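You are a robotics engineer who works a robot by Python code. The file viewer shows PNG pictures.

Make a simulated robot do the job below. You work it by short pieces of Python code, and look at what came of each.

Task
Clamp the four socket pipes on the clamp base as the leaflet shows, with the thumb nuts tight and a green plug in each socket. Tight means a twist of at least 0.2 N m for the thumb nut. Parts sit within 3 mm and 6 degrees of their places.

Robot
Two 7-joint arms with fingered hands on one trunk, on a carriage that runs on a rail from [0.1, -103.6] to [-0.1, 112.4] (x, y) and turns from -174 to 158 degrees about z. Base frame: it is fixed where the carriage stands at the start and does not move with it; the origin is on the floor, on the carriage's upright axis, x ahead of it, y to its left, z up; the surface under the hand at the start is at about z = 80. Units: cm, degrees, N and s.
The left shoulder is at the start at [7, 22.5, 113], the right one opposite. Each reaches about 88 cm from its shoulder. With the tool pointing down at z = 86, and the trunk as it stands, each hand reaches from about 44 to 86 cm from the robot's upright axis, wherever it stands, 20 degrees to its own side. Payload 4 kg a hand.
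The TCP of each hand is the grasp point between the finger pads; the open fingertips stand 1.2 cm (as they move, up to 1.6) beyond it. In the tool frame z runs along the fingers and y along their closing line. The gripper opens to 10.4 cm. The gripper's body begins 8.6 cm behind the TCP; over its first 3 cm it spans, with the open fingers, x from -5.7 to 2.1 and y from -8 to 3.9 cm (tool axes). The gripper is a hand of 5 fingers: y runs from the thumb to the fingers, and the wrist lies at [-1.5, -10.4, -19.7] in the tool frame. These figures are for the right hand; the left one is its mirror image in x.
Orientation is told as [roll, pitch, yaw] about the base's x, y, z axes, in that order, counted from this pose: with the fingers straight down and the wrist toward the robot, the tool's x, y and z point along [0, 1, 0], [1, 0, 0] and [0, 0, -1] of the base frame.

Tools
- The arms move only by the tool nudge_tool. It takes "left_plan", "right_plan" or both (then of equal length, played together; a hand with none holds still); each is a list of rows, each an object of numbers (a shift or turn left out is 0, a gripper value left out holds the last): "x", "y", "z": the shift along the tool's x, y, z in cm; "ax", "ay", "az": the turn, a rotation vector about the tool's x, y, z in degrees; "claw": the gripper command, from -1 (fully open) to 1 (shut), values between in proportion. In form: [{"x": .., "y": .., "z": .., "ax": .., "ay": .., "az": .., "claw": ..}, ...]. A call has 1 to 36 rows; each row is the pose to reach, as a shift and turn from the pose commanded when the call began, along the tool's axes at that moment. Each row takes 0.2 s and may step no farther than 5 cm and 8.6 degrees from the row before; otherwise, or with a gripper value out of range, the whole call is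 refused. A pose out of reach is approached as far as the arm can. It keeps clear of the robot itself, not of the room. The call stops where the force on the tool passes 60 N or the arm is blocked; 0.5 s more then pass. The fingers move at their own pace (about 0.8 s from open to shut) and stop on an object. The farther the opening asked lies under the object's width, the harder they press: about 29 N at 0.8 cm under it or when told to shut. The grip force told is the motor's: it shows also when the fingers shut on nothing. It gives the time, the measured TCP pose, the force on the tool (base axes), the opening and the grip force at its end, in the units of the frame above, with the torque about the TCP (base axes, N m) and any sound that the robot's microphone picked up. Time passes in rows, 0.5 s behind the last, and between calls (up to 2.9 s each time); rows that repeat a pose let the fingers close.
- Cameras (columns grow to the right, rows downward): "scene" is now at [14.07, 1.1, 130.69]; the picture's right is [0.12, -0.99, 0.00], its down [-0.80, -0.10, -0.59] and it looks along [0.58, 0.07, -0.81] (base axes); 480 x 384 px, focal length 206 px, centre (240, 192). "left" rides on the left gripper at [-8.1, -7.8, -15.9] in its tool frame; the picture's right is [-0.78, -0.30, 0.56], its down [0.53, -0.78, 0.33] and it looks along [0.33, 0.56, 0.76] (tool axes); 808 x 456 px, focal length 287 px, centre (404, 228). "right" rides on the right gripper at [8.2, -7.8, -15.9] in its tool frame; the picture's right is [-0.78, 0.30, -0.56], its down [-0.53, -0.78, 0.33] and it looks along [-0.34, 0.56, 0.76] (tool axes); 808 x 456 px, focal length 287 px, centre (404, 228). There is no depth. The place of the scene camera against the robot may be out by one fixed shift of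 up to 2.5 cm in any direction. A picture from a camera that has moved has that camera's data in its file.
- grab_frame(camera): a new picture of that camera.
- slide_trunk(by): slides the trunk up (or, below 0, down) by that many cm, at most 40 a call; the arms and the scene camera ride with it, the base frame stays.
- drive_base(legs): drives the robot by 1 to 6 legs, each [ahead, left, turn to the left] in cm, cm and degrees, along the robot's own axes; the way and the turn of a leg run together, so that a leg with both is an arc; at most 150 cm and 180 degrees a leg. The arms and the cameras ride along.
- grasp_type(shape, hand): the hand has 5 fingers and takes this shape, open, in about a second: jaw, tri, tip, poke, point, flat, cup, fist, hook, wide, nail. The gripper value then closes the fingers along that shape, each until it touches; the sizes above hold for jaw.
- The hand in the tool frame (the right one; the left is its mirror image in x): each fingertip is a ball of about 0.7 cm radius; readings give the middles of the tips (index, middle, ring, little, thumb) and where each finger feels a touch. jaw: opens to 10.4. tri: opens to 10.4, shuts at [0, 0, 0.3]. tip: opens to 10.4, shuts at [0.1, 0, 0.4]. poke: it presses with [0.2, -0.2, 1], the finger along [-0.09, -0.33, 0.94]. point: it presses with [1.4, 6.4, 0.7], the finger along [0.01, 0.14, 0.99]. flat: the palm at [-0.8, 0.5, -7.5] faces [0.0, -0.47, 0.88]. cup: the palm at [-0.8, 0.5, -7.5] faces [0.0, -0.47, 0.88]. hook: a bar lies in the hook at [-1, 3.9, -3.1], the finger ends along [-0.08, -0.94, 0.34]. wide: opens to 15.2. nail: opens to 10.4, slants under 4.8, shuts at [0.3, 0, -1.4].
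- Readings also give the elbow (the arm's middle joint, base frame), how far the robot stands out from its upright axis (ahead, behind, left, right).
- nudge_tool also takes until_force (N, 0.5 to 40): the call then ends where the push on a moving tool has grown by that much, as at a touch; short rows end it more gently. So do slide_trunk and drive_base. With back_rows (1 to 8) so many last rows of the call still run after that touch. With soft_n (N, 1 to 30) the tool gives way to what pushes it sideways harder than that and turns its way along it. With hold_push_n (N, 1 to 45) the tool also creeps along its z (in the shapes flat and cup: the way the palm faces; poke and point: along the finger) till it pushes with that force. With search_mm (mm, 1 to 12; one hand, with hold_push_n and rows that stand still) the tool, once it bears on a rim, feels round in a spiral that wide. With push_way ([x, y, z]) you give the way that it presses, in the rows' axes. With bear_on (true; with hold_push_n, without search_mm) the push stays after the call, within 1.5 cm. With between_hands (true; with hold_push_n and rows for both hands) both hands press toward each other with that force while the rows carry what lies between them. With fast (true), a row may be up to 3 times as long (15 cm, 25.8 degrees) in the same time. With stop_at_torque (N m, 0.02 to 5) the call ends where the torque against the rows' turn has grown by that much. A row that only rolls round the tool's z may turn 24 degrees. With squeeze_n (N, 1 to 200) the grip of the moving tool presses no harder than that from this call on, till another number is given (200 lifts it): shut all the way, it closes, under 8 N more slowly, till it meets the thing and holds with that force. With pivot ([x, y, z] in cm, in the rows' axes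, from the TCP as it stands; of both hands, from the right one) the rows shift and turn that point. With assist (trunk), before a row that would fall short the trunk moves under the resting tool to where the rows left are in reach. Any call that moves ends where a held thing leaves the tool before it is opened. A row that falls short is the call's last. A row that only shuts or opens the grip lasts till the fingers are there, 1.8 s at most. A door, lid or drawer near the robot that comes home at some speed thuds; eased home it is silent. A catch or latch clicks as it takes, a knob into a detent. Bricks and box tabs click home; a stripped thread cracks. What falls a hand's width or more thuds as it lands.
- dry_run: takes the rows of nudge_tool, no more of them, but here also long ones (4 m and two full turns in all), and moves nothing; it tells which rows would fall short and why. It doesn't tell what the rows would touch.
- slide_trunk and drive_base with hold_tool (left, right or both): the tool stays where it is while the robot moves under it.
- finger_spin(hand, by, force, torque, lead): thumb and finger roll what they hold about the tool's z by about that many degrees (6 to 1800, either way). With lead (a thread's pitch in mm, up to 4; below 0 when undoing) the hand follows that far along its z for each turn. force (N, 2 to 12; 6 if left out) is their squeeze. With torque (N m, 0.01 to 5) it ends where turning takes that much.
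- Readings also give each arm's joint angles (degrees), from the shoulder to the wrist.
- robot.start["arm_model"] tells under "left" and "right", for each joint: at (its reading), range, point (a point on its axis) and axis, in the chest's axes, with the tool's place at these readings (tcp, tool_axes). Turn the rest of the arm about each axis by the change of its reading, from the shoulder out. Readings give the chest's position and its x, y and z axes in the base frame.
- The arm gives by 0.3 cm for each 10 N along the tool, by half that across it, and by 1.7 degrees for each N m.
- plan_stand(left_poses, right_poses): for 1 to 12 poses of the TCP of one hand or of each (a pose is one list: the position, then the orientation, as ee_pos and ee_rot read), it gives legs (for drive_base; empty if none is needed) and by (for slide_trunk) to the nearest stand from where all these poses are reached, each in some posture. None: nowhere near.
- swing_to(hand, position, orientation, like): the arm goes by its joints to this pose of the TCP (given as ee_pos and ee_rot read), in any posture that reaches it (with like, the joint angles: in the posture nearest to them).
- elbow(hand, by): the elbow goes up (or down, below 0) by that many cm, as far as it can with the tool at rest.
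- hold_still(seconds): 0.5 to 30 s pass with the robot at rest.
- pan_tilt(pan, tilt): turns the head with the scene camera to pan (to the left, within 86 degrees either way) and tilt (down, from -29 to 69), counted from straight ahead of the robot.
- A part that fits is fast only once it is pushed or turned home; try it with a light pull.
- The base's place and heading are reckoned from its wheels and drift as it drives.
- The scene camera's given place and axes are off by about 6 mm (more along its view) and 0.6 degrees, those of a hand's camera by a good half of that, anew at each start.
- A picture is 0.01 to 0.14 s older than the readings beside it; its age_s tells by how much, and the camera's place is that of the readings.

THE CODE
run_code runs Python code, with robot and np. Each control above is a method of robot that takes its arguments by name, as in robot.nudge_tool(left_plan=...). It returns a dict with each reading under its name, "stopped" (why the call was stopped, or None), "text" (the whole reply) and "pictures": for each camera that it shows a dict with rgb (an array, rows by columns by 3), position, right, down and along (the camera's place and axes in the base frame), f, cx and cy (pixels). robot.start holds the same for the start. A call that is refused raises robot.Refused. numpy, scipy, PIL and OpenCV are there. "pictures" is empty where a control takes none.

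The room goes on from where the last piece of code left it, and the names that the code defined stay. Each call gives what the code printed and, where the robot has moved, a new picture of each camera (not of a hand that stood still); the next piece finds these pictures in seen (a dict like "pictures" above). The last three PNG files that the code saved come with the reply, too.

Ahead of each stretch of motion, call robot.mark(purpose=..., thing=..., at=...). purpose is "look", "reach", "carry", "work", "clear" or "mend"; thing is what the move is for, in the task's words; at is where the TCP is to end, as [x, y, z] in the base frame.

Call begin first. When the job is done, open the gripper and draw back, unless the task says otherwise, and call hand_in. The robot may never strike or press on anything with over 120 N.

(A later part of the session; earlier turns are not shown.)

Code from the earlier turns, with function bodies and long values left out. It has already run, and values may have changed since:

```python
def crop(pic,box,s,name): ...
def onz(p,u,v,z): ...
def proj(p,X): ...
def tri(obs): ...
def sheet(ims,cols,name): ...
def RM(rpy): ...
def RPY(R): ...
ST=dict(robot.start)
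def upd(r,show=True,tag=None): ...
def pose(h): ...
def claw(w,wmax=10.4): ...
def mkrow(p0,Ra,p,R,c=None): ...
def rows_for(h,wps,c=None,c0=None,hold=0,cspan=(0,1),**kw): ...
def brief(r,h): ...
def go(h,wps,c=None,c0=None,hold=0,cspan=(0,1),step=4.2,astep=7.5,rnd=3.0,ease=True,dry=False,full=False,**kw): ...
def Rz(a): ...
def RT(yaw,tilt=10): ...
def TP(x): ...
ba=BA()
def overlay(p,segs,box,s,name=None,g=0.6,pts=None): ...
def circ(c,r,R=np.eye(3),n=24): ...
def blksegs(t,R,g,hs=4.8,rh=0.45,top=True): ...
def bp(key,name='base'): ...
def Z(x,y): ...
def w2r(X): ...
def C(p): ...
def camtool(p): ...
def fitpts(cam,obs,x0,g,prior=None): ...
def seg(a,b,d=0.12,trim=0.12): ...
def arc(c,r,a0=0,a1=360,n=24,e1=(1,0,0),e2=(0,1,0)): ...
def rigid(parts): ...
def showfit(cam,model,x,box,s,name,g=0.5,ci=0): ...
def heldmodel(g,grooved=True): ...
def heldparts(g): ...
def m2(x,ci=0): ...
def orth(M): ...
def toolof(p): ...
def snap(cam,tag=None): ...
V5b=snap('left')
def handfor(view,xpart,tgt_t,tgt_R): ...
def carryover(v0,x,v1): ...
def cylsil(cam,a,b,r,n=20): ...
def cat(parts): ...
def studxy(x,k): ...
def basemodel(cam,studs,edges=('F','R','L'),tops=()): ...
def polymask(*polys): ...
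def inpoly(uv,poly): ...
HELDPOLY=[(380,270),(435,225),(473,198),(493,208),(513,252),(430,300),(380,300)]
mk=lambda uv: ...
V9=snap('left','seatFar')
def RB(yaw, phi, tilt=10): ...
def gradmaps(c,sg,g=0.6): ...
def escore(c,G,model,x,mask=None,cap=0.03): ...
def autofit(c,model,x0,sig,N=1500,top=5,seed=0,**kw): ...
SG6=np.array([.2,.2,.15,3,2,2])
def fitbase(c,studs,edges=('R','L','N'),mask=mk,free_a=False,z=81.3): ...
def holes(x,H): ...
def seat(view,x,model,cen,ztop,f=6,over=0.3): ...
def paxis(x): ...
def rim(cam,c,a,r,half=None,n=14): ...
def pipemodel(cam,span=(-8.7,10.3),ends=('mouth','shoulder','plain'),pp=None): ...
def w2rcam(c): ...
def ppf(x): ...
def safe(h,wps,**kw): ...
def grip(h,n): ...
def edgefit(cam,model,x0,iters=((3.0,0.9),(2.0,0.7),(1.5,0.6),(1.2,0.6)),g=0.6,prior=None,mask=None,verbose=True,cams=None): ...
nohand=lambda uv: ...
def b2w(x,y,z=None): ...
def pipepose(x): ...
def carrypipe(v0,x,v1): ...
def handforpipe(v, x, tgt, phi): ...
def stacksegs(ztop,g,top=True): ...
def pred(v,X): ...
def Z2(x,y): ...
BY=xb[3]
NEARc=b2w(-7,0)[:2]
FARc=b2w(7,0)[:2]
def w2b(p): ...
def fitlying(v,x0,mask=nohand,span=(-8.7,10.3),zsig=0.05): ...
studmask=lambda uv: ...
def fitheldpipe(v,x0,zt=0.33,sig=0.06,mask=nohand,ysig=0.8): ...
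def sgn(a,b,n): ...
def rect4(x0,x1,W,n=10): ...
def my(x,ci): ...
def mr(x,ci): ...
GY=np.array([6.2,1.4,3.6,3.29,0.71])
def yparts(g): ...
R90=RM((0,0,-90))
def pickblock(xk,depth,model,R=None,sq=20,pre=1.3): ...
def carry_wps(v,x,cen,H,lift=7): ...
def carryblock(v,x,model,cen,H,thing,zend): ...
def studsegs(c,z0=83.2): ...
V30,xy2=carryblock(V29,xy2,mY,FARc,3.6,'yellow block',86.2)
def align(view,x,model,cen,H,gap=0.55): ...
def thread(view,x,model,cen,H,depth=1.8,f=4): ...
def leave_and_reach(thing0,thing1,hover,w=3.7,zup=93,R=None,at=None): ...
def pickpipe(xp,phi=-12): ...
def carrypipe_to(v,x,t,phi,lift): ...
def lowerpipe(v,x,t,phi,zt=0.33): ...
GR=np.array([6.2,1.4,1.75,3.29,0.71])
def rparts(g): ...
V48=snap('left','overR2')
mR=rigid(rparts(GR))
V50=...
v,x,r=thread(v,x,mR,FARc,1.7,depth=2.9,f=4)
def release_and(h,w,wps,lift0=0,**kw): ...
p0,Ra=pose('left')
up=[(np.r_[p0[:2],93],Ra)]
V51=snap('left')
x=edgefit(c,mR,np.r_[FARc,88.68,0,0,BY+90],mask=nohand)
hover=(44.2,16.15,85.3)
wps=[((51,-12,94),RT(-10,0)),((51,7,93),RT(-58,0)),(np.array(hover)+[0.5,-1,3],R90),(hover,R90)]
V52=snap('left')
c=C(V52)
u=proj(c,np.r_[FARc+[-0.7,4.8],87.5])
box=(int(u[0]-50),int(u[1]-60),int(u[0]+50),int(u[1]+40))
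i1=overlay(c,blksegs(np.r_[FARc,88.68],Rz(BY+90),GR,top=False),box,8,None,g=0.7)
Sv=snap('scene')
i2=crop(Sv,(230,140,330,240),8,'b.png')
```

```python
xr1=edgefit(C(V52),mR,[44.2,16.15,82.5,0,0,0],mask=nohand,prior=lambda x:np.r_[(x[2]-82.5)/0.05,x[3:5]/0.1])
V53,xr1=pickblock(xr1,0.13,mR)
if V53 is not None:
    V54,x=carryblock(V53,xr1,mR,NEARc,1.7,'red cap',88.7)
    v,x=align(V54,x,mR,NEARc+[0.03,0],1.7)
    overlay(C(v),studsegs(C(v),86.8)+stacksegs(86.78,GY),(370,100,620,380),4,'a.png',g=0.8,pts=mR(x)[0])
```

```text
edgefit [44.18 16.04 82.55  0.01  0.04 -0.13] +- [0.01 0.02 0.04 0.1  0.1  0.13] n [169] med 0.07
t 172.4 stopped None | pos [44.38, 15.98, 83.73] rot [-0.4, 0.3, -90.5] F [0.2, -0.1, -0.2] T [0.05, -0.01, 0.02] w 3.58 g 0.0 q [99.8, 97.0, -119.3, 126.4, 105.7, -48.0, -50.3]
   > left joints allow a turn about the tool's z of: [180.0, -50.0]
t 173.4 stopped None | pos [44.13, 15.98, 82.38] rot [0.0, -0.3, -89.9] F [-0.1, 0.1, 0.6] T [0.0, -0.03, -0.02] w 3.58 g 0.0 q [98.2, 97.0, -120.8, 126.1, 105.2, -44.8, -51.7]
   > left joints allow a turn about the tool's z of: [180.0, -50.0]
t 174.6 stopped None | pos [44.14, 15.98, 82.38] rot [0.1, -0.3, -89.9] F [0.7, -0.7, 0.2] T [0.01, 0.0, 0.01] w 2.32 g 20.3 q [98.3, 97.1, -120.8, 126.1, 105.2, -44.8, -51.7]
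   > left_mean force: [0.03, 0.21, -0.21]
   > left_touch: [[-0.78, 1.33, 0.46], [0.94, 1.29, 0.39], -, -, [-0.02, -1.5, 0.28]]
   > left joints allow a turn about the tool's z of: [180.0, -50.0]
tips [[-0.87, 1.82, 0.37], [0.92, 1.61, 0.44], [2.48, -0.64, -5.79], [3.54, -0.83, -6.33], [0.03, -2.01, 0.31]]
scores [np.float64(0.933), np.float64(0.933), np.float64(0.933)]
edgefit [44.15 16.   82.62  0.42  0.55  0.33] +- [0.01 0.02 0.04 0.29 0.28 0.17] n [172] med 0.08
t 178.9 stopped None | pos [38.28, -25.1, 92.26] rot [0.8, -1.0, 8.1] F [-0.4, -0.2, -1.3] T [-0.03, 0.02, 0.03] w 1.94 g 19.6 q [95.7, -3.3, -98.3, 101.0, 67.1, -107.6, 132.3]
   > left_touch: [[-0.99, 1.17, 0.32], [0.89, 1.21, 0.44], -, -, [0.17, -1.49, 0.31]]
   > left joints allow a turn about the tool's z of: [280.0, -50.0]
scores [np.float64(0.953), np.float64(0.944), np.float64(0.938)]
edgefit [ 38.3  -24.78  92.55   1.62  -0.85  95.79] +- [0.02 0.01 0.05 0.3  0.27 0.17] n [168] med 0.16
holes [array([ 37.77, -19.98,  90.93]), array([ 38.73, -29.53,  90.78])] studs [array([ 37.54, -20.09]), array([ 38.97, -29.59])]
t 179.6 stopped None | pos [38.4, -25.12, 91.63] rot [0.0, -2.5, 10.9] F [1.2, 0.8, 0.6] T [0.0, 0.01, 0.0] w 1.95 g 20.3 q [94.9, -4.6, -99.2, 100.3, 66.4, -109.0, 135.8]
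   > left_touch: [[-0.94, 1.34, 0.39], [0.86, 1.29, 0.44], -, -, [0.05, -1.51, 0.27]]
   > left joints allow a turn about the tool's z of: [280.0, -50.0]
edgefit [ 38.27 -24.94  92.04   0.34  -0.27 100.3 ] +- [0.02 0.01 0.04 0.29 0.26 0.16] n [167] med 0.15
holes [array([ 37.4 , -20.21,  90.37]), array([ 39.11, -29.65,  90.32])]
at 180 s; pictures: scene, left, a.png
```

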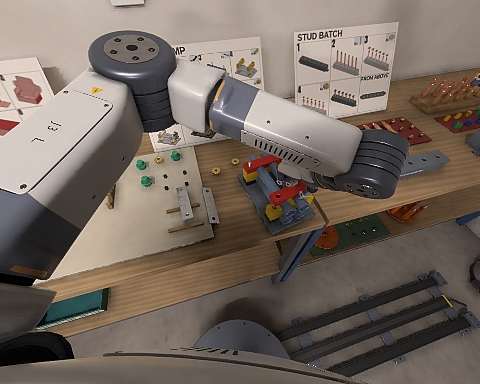

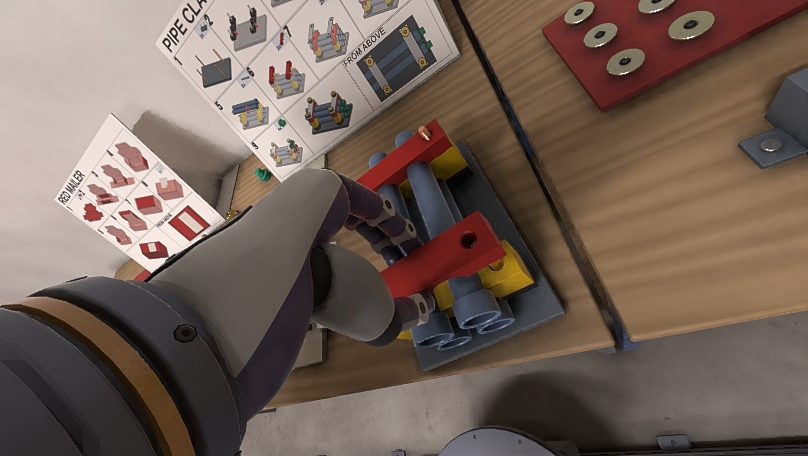

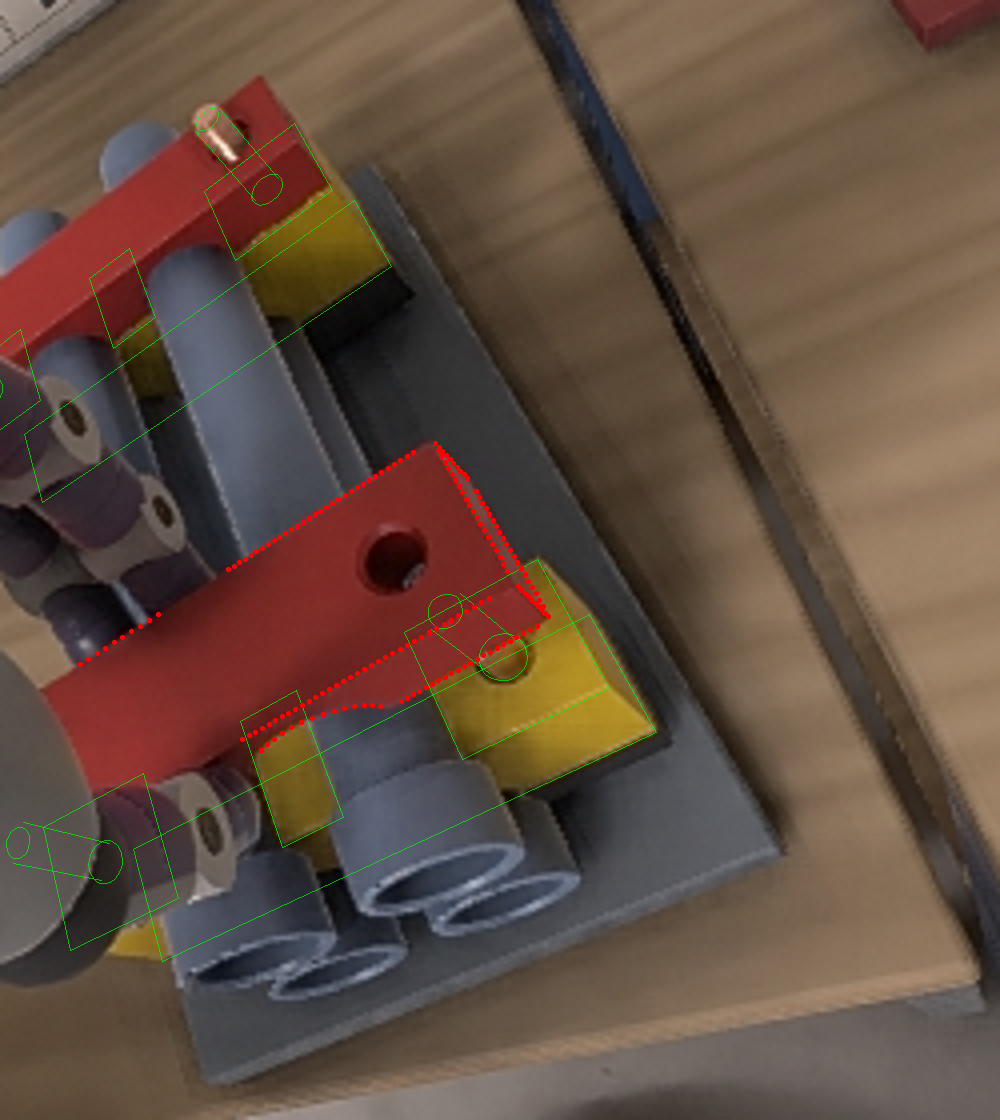

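```python
v,x,r=thread(v,x,mR,NEARc+[0.04,0],1.7,depth=2.5,f=4)
showfit(C(v),mR,x,(370,170,580,380),5,'a.png',g=0.8);
```

```text
t 181.9 stopped stopped in row 8 (left hand): the force on the tool changed by as much as was asked; the commanded pose now lies on the row's line, as far along as the tool got | pos [38.48, -24.99, 88.86] rot [-0.6, -2.8, 9.2] F [0.5, -0.9, -0.1] T [-0.01, -0.04, -0.05] w 1.96 g 20.2 q [91.0, -3.8, -100.1, 101.3, 61.2, -108.7, 135.2]
   > left_touch: [[-0.96, 1.3, 0.53], [0.96, 1.31, 0.49], -, -, [0.08, -1.59, 0.3]]
   > left joints allow a turn about the tool's z of: [280.0, -50.0]
   > stopped in row 8 (left hand): the force on the tool changed by as much as was asked; the commanded pose now lies on the row's line, as far along as the tool got
edgefit [ 38.09 -25.    89.69  -0.05  -3.59 102.02] +- [0.02 0.01 0.04 0.3  0.33 0.2 ] n [160] med 0.17
holes [array([ 37.07, -20.21,  88.29]), array([ 39.07, -29.58,  87.69])]
at 182 s; pictures: scene, left, a.png
```

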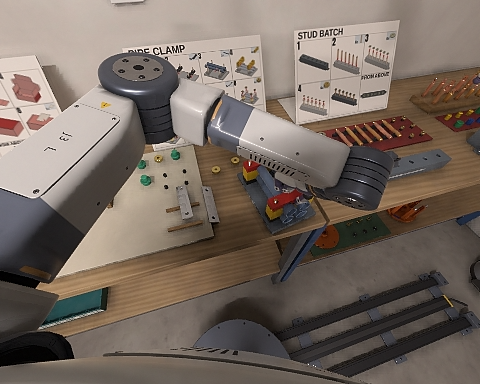

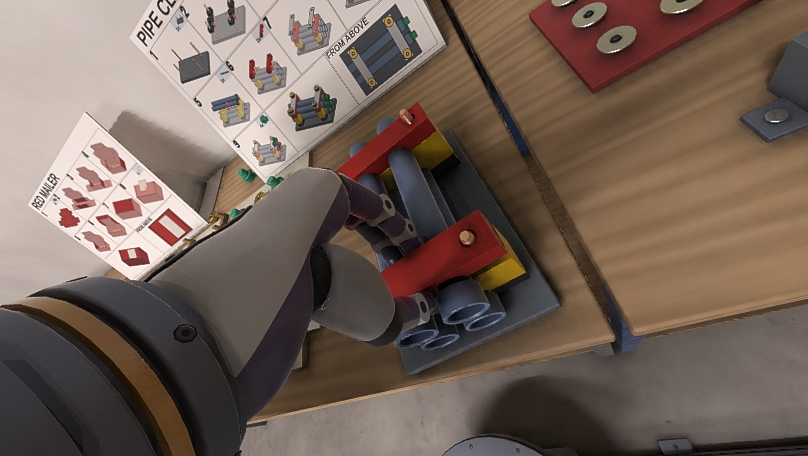

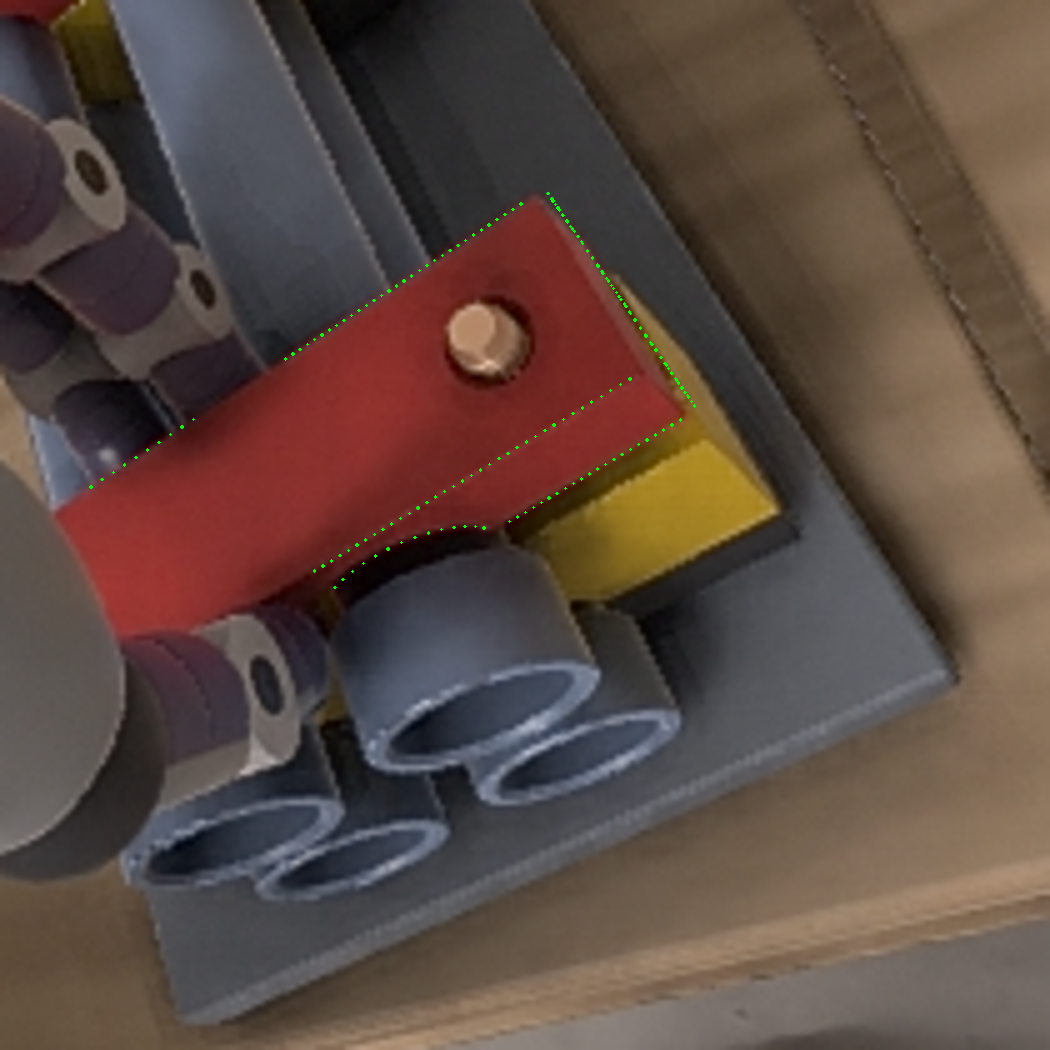

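```python
V55=v
def plateparts(x0,x1,W=1.4,rh=0.5,n=30,holes=(1,-1)):
    return [sgn((x0,-W,0),(x1,-W,0),n),sgn((x0,W,0),(x1,W,0),n),sgn((6.2,-W,0),(6.2,W,0),8),sgn((-6.2,-W,0),(-6.2,W,0),8)]
mPl=rigid(plateparts(-6.2,6.2))
cs=[w2rcam(ba.cam('L')),w2rcam(ba.cam('V4')),C(V5b),C(V30),C(V51)]
heldmask=lambda uv:nohand(uv)&~inpoly(uv,HELDPOLY)
for n in('p1h','p1h2','p2h','p2h2','p2c1','p2c2','p1c1','p1c2'): print(n,w2r(ba.P[n]).round(2))
xq1=edgefit(None,lambda x,ci:mPl(x),[48.9,1.82,82.1,0,6,4],cams=cs,mask=heldmask)
xq2=edgefit(None,lambda x,ci:mPl(x),[46.8,-5.08,80.95,15,0,0],cams=cs,mask=heldmask)
i1=showfit(cs[1],lambda x:cat([mPl(xq1),mPl(xq2)]),None,(450,270,640,456),4.5,None,g=.7)
i2=showfit(C(V48),lambda x:cat([mPl(xq1),mPl(xq2)]),None,(320,110,480,270),5,None,g=.7)
sheet([i1,i2],2,'a.png')
i3=showfit(C(V9),lambda x:cat([mPl(xq1),mPl(xq2)]),None,(220,310,360,456),5,None,g=.7)
i4=showfit(C(V52),lambda x:cat([mPl(xq1),mPl(xq2)]),None,(310,90,450,230),5,None,g=.7)
sheet([i3,i4],2,'b.png')
```

```text
p1h [53.6   2.12 81.56]
p1h2 [44.08  1.46 82.64]
p2h [51.59 -5.09 80.96]
p2h2 [41.99 -5.11 80.96]
p2c1 [52.95 -3.71 81.08]
p2c2 [52.96 -6.36 80.31]
p1c1 [54.86  3.6  81.16]
p1c2 [55.04  0.76 81.41]
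edgefit [48.78  1.78 82.    1.    7.01  4.06] +- [0.01 0.01 0.01 0.28 0.15 0.12] n [58, 74, 53, 63, 57] med 0.2
edgefit [46.8  -5.09 80.84 23.95 -0.38 -0.33] +- [0.01 0.01 0.01 0.39 0.19 0.12] n [33, 50, 52, 62, 64] med 0.18
at 182 s; pictures: a.png, b.png
```

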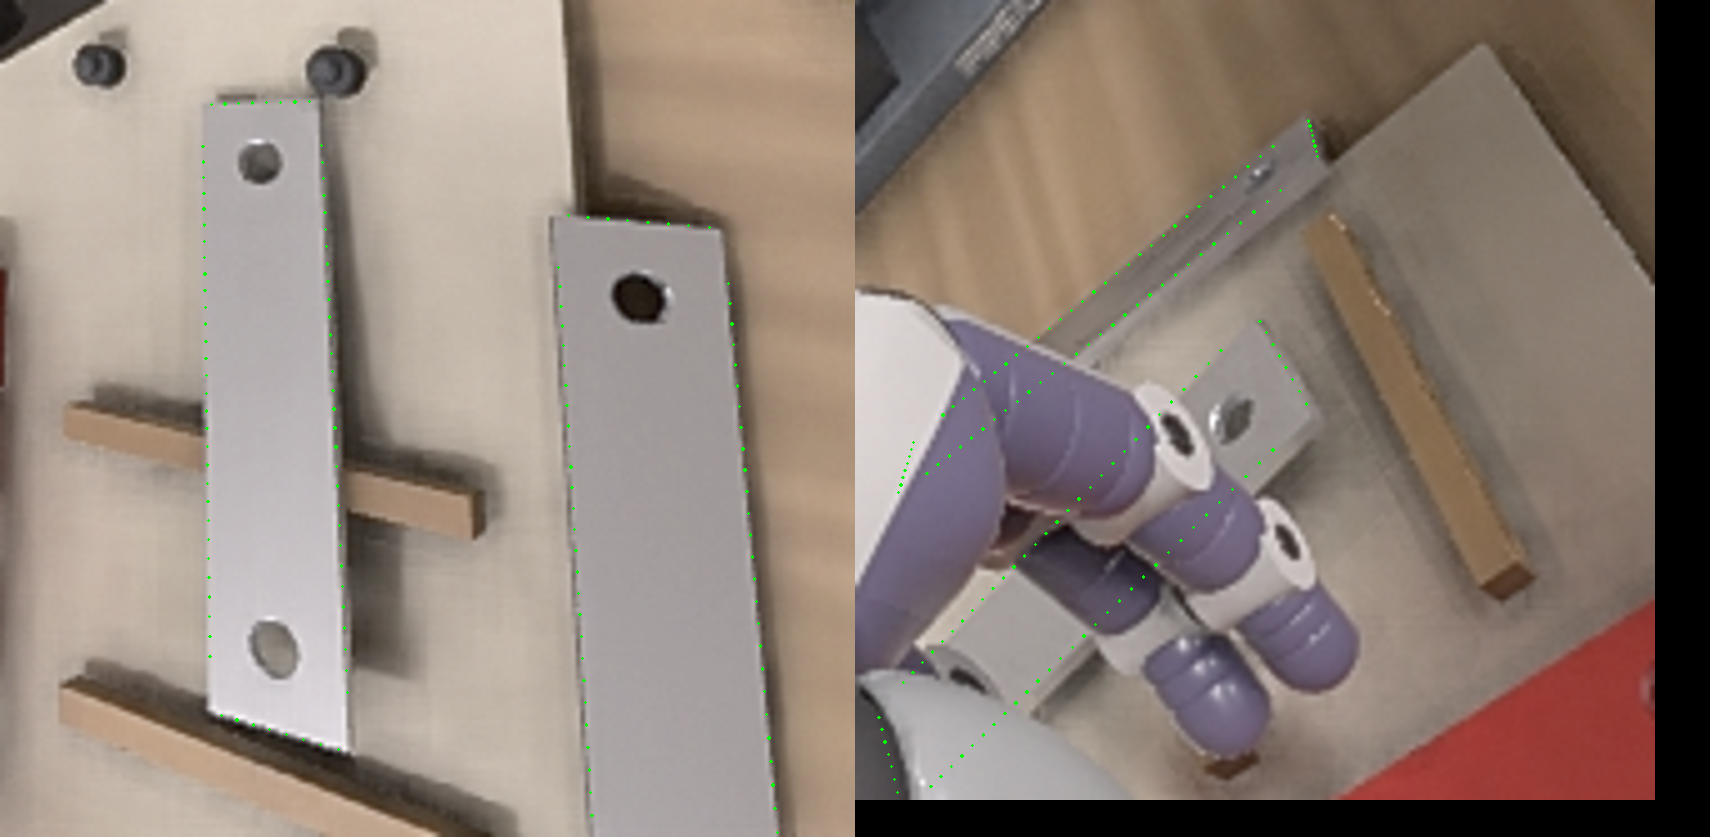

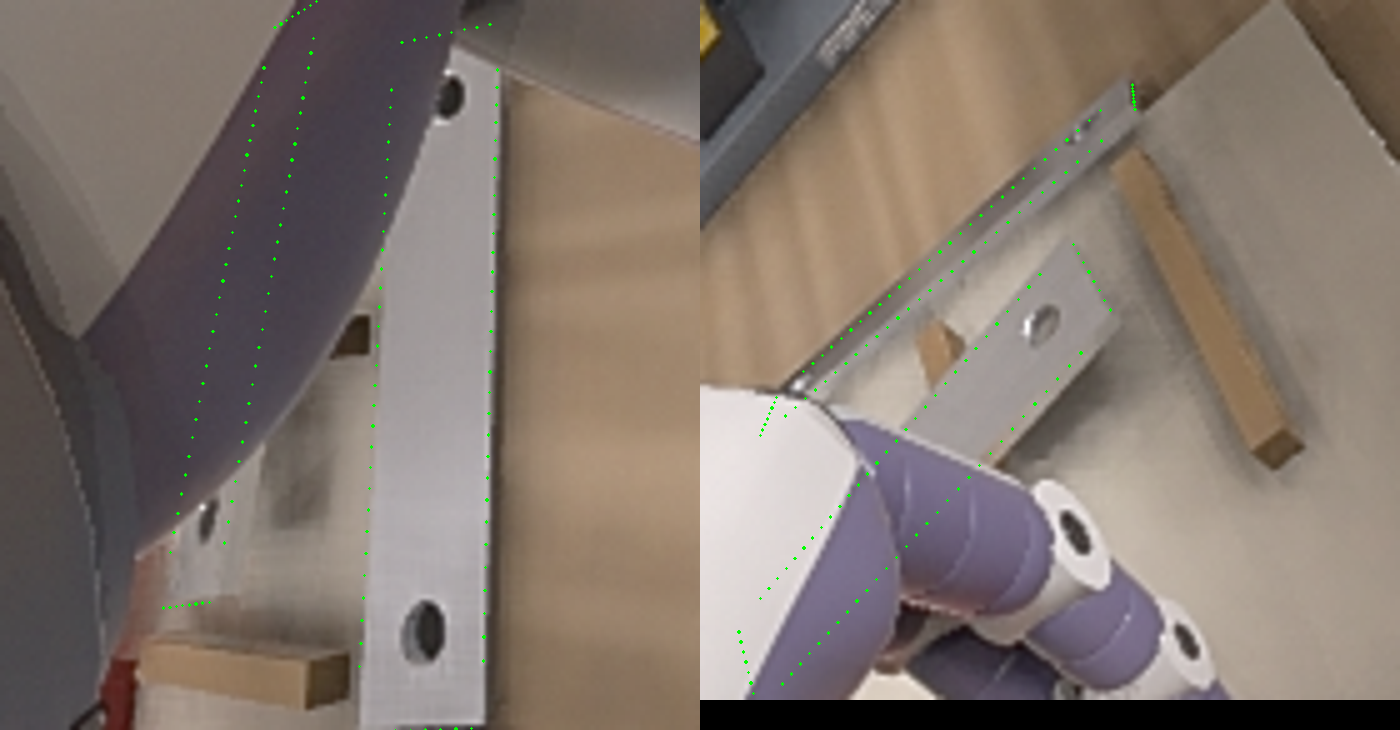

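```python
c4=cs[1]
for nm,(a,b) in {'b1 L far':(66,404),'b1 L near':(64,432),'b1 R far':(475,492),'b1 R near':(473,538),'b2 L far':(62,684),'b2 L near':(61,716)}.items(): print(nm,onz(c4,450+a/4.5,270+b/4.5,81.62).round(2))
t1,R1_=TP(xq1)
Rg=R1_@RM((0,0,-90));print(RPY(Rg))
gp=t1+R1_@[-2.95,0,-0.18];tg=gp-Rg@[0,0,0.36];print(gp,tg)
p0,Ra=pose('left');up=[(np.r_[p0[:2],93],Ra)]
wps=[((44,-14,94.5),RT(-15,0)),((46,-2,91),RT(-70,-4)),(tg+[0,0,3.2],Rg)]
safe('left',up+wps)
robot.mark(purpose='clear',thing='red cap',at=list(up[-1][0]))
release_and('left',3.7,up,lift0=0.15,step=2.5)
V56=snap('left');c=C(V56)
i1=overlay(c,blksegs(np.r_[NEARc,88.66],Rz(BY+90),GR,top=False)+blksegs(np.r_[FARc,88.66],Rz(BY+90),GR,top=False),(330,100,590,390),3.3,None,g=0.7)
robot.mark(purpose='reach',thing='cover plate',at=list(tg))
go('left',wps,hold=1)
V57=snap('left');c=C(V57)
i2=showfit(c,mPl,xq1,(280,150,560,420),3.3,None,g=0.7)
sheet([i1,i2],2,'a.png')
```

```text
b1 L far [47.54  6.99 81.62]
b1 L near [46.91  7.03 81.62]
b1 R far [47.64 -2.17 81.62]
b1 R near [46.81 -2.1  81.62]
b2 L far [41.52  6.95 81.62]
b2 L near [40.87  6.96 81.62]
[ -7.01444289   0.9918534  -86.06601893]
[45.84215778  1.57827123 82.18077751] [45.88644157  1.57511693 82.53802952]
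t 183.8 stopped None | pos [38.42, -25.1, 92.85] rot [-0.6, -2.7, 9.2] F [0.3, 0.3, -0.7] T [0.0, 0.04, -0.02] w 3.74 g 0.1 q [93.9, -3.3, -95.7, 101.9, 64.2, -111.7, 133.3]
   > left joints allow a turn about the tool's z of: [280.0, -50.0]
t 187.3 stopped None | pos [45.96, 1.64, 85.71] rot [-7.2, 1.1, -85.8] F [0.5, 0.9, -0.7] T [-0.01, -0.02, -0.01] w 3.74 g 0.1 q [91.8, 69.9, -107.8, 122.3, 98.7, -42.4, -16.3]
   > left joints allow a turn about the tool's z of: [180.0, -150.0]
at 187 s; pictures: scene, left, a.png
```

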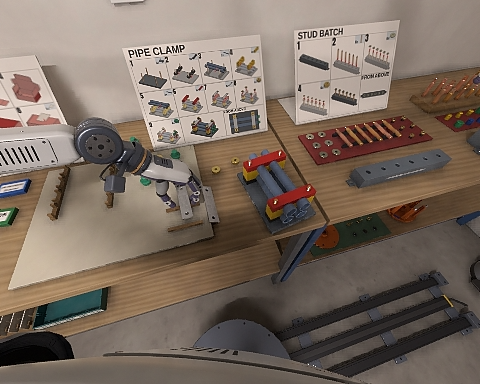

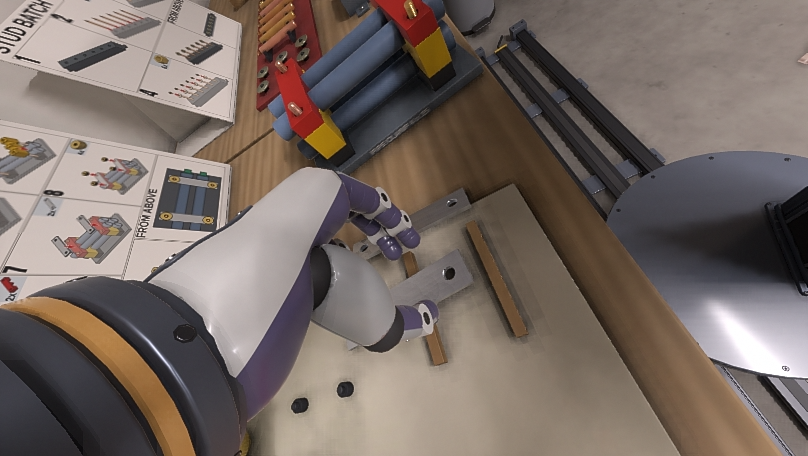

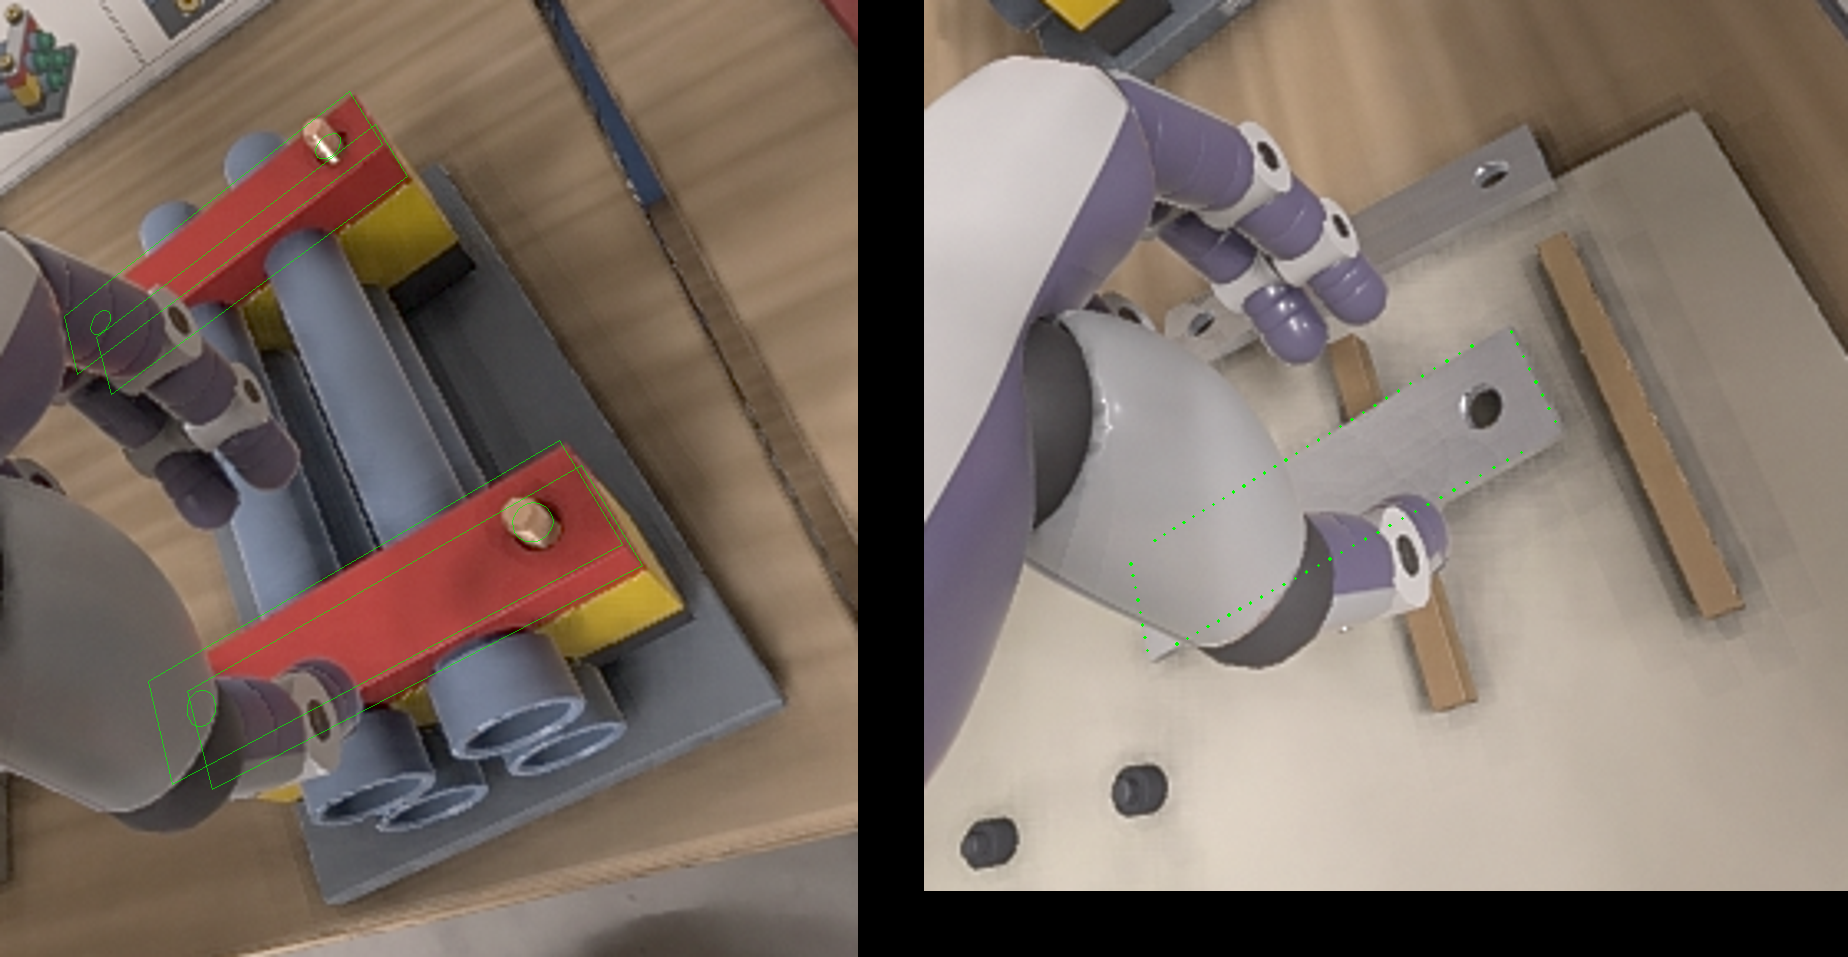

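```python
c=C(V57)
print(tri([(c,434.8,365.2),(c4,464.7,359.8)]),tri([(c,444.2,361.8),(c4,464.2,366)]))
def plbox(x,ci,T):
    parts=plateparts(-6.2,6.2)
    if ci in(0,1): parts+=[sgn((-6.2,1.4,-T),(6.2,1.4,-T),30)]
    return rigid(parts)(x[:6])
cs2=[c,C(V52),c4,cs[0],C(V30),C(V51)]
xq=edgefit(None,lambda x,ci:plbox(x,ci,x[6]),np.r_[xq1,0.4],cams=cs2,mask=heldmask if False else [nohand,nohand,heldmask,nohand,heldmask,nohand])
i1=showfit(c,lambda x:plbox(x,0,x[6]),xq,(390,230,490,330),8,None,g=0.9)
i2=showfit(c,mPl,xq2,(390,165,490,265),8,None,g=0.9);sheet([i1,i2],2,'a.png')
```

```text
(array([47.53216127,  6.96148804, 81.64398583]), [array([-0.1,  0.2]), array([0.1, 0.2])]) (array([46.84474267,  6.98580921, 81.60795645]), [array([-0.6,  1. ]), array([0.5, 0.7])])
edgefit [48.79  1.79 82.    1.13  6.96  3.9   0.29] +- [0.01 0.01 0.01 0.31 0.13 0.1  0.03] n [35, 17, 74, 61, 63, 58] med 0.19
at 187 s; pictures: a.png
```

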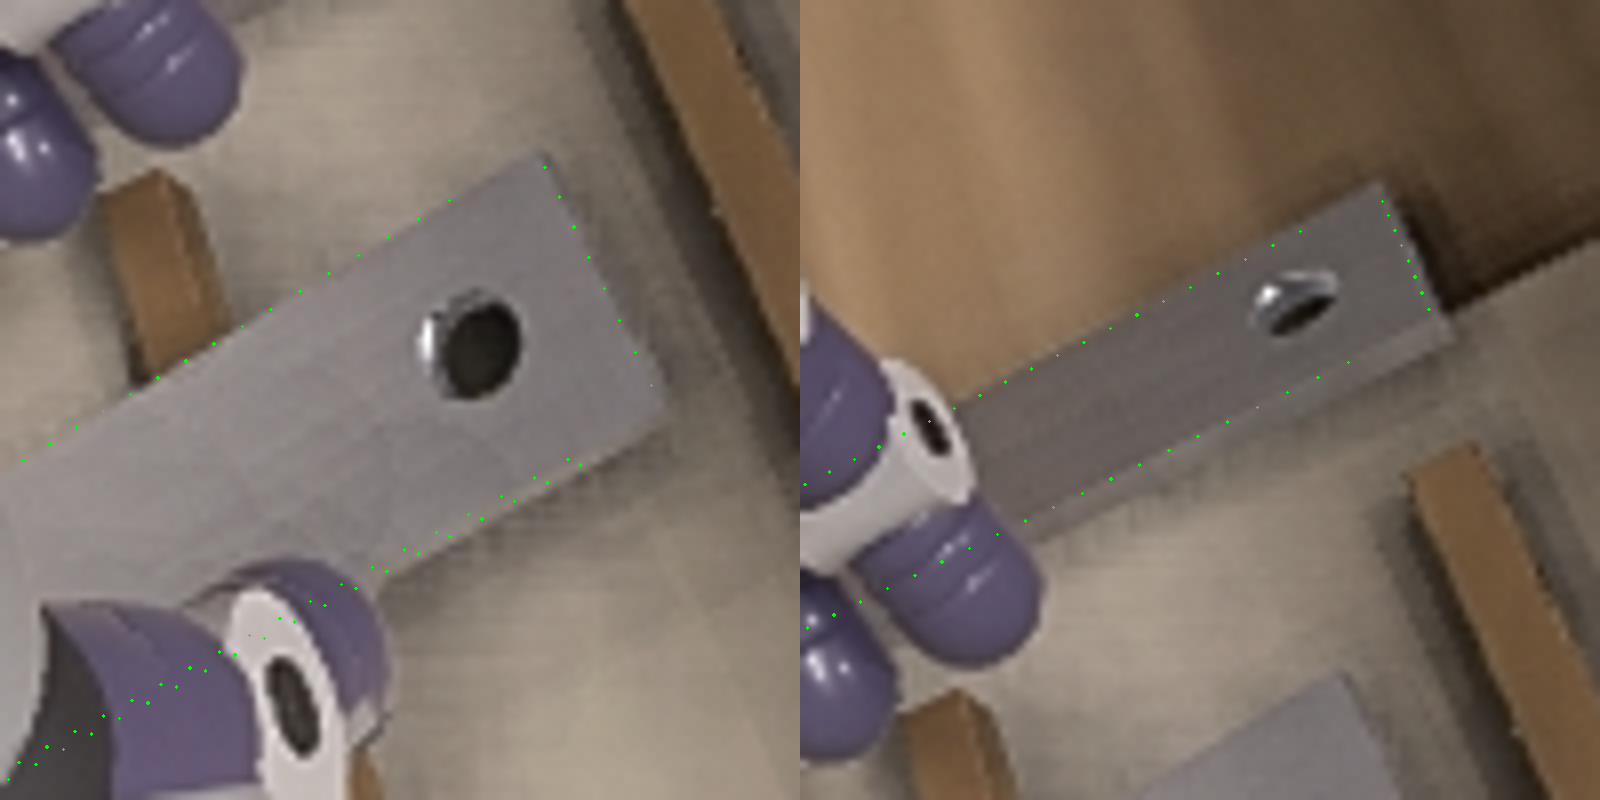

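```python
t1,R1_=TP(xq[:6]);Rg=R1_@RM((0,0,-90));TPL=0.42
gp=t1+R1_@[0.42,0,-0.21];tg=gp-Rg@[0,0,0.39];print(gp,tg)
robot.mark(purpose='reach',thing='cover plate',at=list(tg))
go('left',[(tg-Rg@[0,0,1.4],Rg)],step=1.8)
v=snap('left');print(v['tcp'][0])
r=go('left',[(tg,Rg)],step=0.4,ease=False,until_force=3)
V58=snap('left');print(V58['tcp'][0],ST['left_fingertips'])
p0,Ra=pose('left')
overlay(C(V58),[t1+np.array([[-6.2,-1.4,0],[6.2,-1.4,0],[6.2,1.4,0],[-6.2,1.4,0],[-6.2,-1.4,0]])@R1_.T],(340,180,540,360),6,'a.png',g=0.9,pts=p0+np.array(ST['left_fingertips'])@Ra.T);
```

```text
[49.18191528  1.82096941 81.73577763] [49.22959744  1.81651809 82.1228262 ]
t 188.5 stopped None | pos [49.45, 1.72, 83.38] rot [-7.1, 1.1, -86.3] F [0.3, -1.6, -0.1] T [0.0, 0.02, 0.0] w 3.74 g 0.3 q [89.7, 66.8, -108.8, 113.8, 104.2, -41.0, -25.4]
   > left joints allow a turn about the tool's z of: [170.0, -160.0]
[49.4307533   1.78705322 83.47377363]
t 189.8 stopped None | pos [49.44, 1.65, 82.22] rot [-6.5, 1.0, -86.2] F [0.2, 0.4, 1.2] T [-0.05, -0.04, 0.02] w 3.73 g 0.1 q [88.1, 66.5, -109.2, 113.6, 102.7, -39.1, -25.6]
   > left_touch: [-, [1.33, 2.39, 1.08], -, -, -]
   > left joints allow a turn about the tool's z of: [170.0, -160.0]
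[49.24219707  1.76810596 82.27643166] [[-0.77, 2.6, 0.46], [0.94, 2.5, 0.31], [2.5, -0.7, -5.59], [3.61, -0.83, -6.21], [0.03, -2.71, 0.27]]
at 190 s; pictures: scene, left, a.png
```

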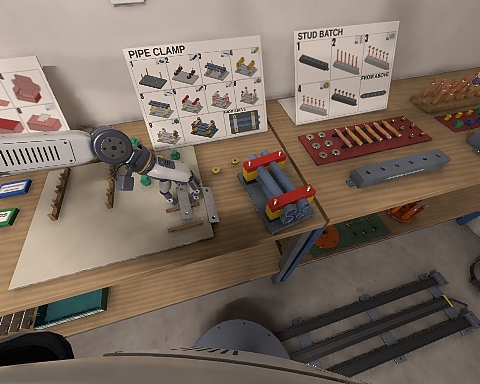

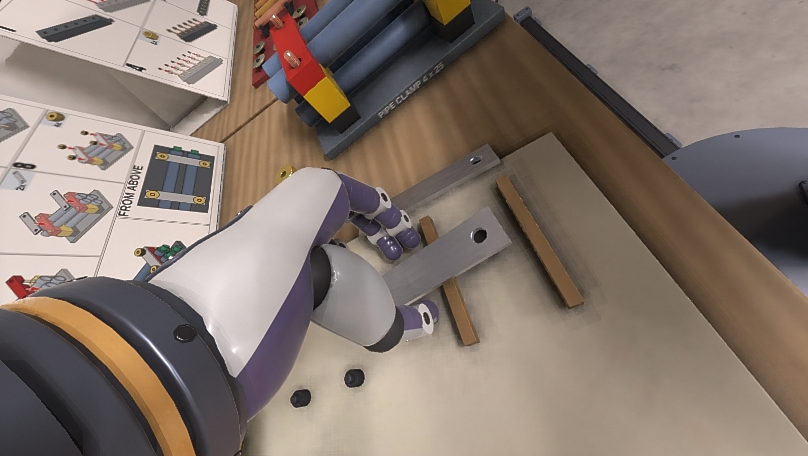

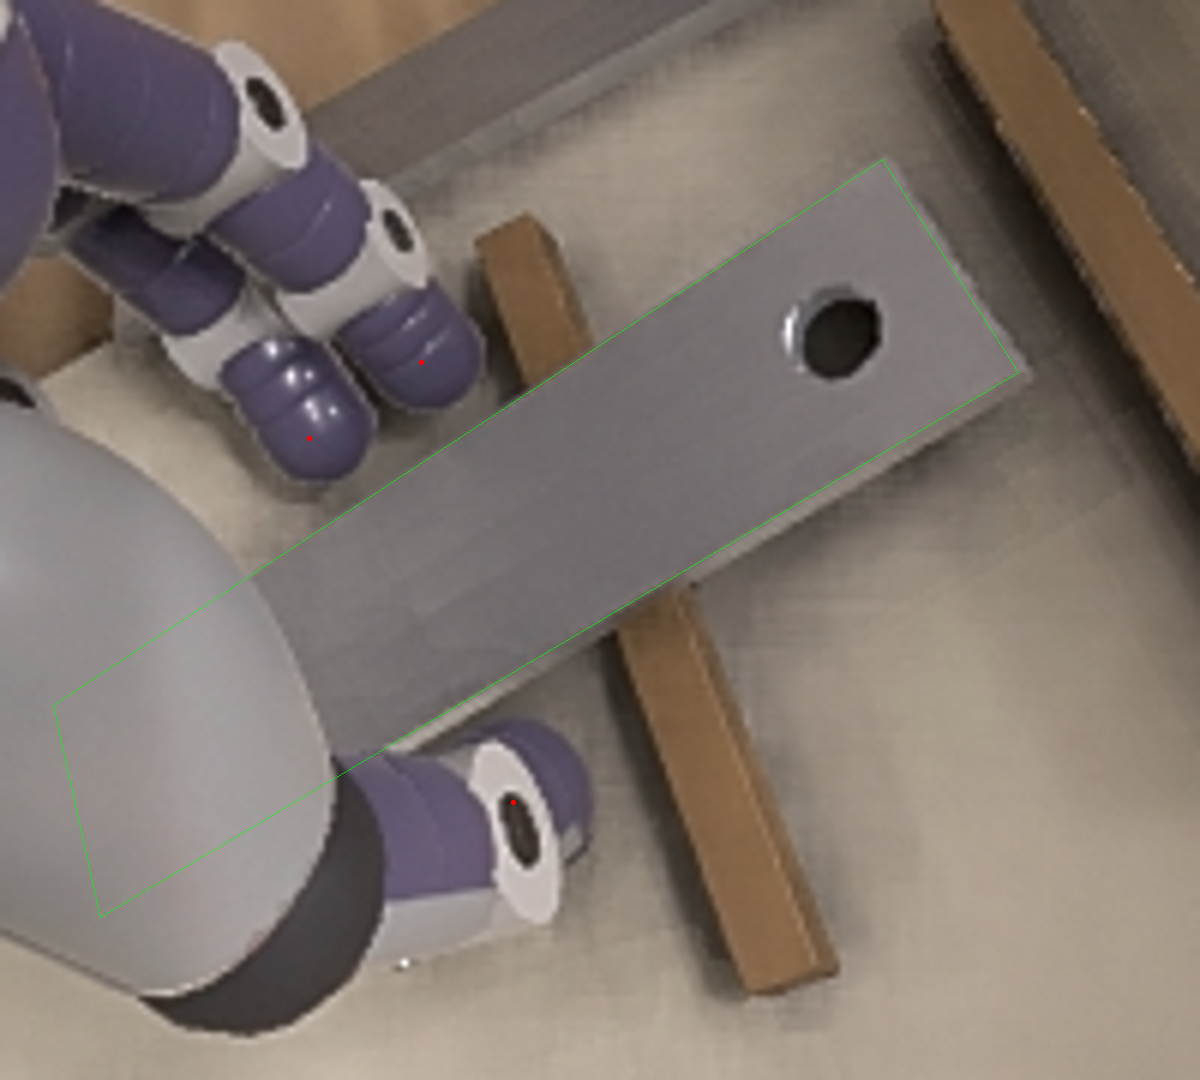

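```python
grip('left',15)
V59=snap('left');c=C(V59)
def plparts(T=0.42):
    return [sgn((-6.2,-1.4,0),(-1.9,-1.4,0),32),sgn((-0.7,-1.4,0),(2.0,-1.4,0),14),sgn((-6.2,-1.4,-T),(-6.2,1.4,-T),20),sgn((-6.2,1.4,-T),(-0.9,1.4,-T),36),sgn((-6.2,1.4,0),(-0.9,1.4,0),30),arc((-4.8,0,0),0.56,n=24)]
mPh=rigid(plparts())
xpl=autofit(c,mPh,xq[:6],SG6*0.5,N=600,top=3,mask=nohand)
showfit(c,mPh,xpl,(370,180,540,340),7,'a.png',g=0.9);
```

```text
t 191.0 stopped None | pos [49.42, 1.69, 82.2] rot [-6.7, 1.0, -86.2] F [0.0, 0.6, 0.2] T [0.0, -0.02, 0.03] w 2.35 g 14.9 q [88.1, 66.6, -109.2, 113.6, 102.7, -39.1, -25.6]
   > left_mean force: [-0.08, -0.32, 1.7]
   > left_touch: [[-0.92, 1.32, 0.39], [0.85, 1.3, 0.41], -, -, [0.01, -1.52, 0.32]]
   > left joints allow a turn about the tool's z of: [170.0, -160.0]
tips [[-0.78, 1.63, 0.4], [0.9, 1.89, 0.28], [2.55, -0.74, -5.73], [3.58, -0.81, -6.37], [0.04, -2.08, 0.31]]
scores [np.float64(0.872), np.float64(0.871), np.float64(0.871)]
edgefit [ 48.74   1.59  81.25 -20.12   7.62   2.51] +- [0.01 0.05 0.1  1.09 1.45 0.69] n [134] med 0.08
at 191 s; pictures: scene, left, a.png
```

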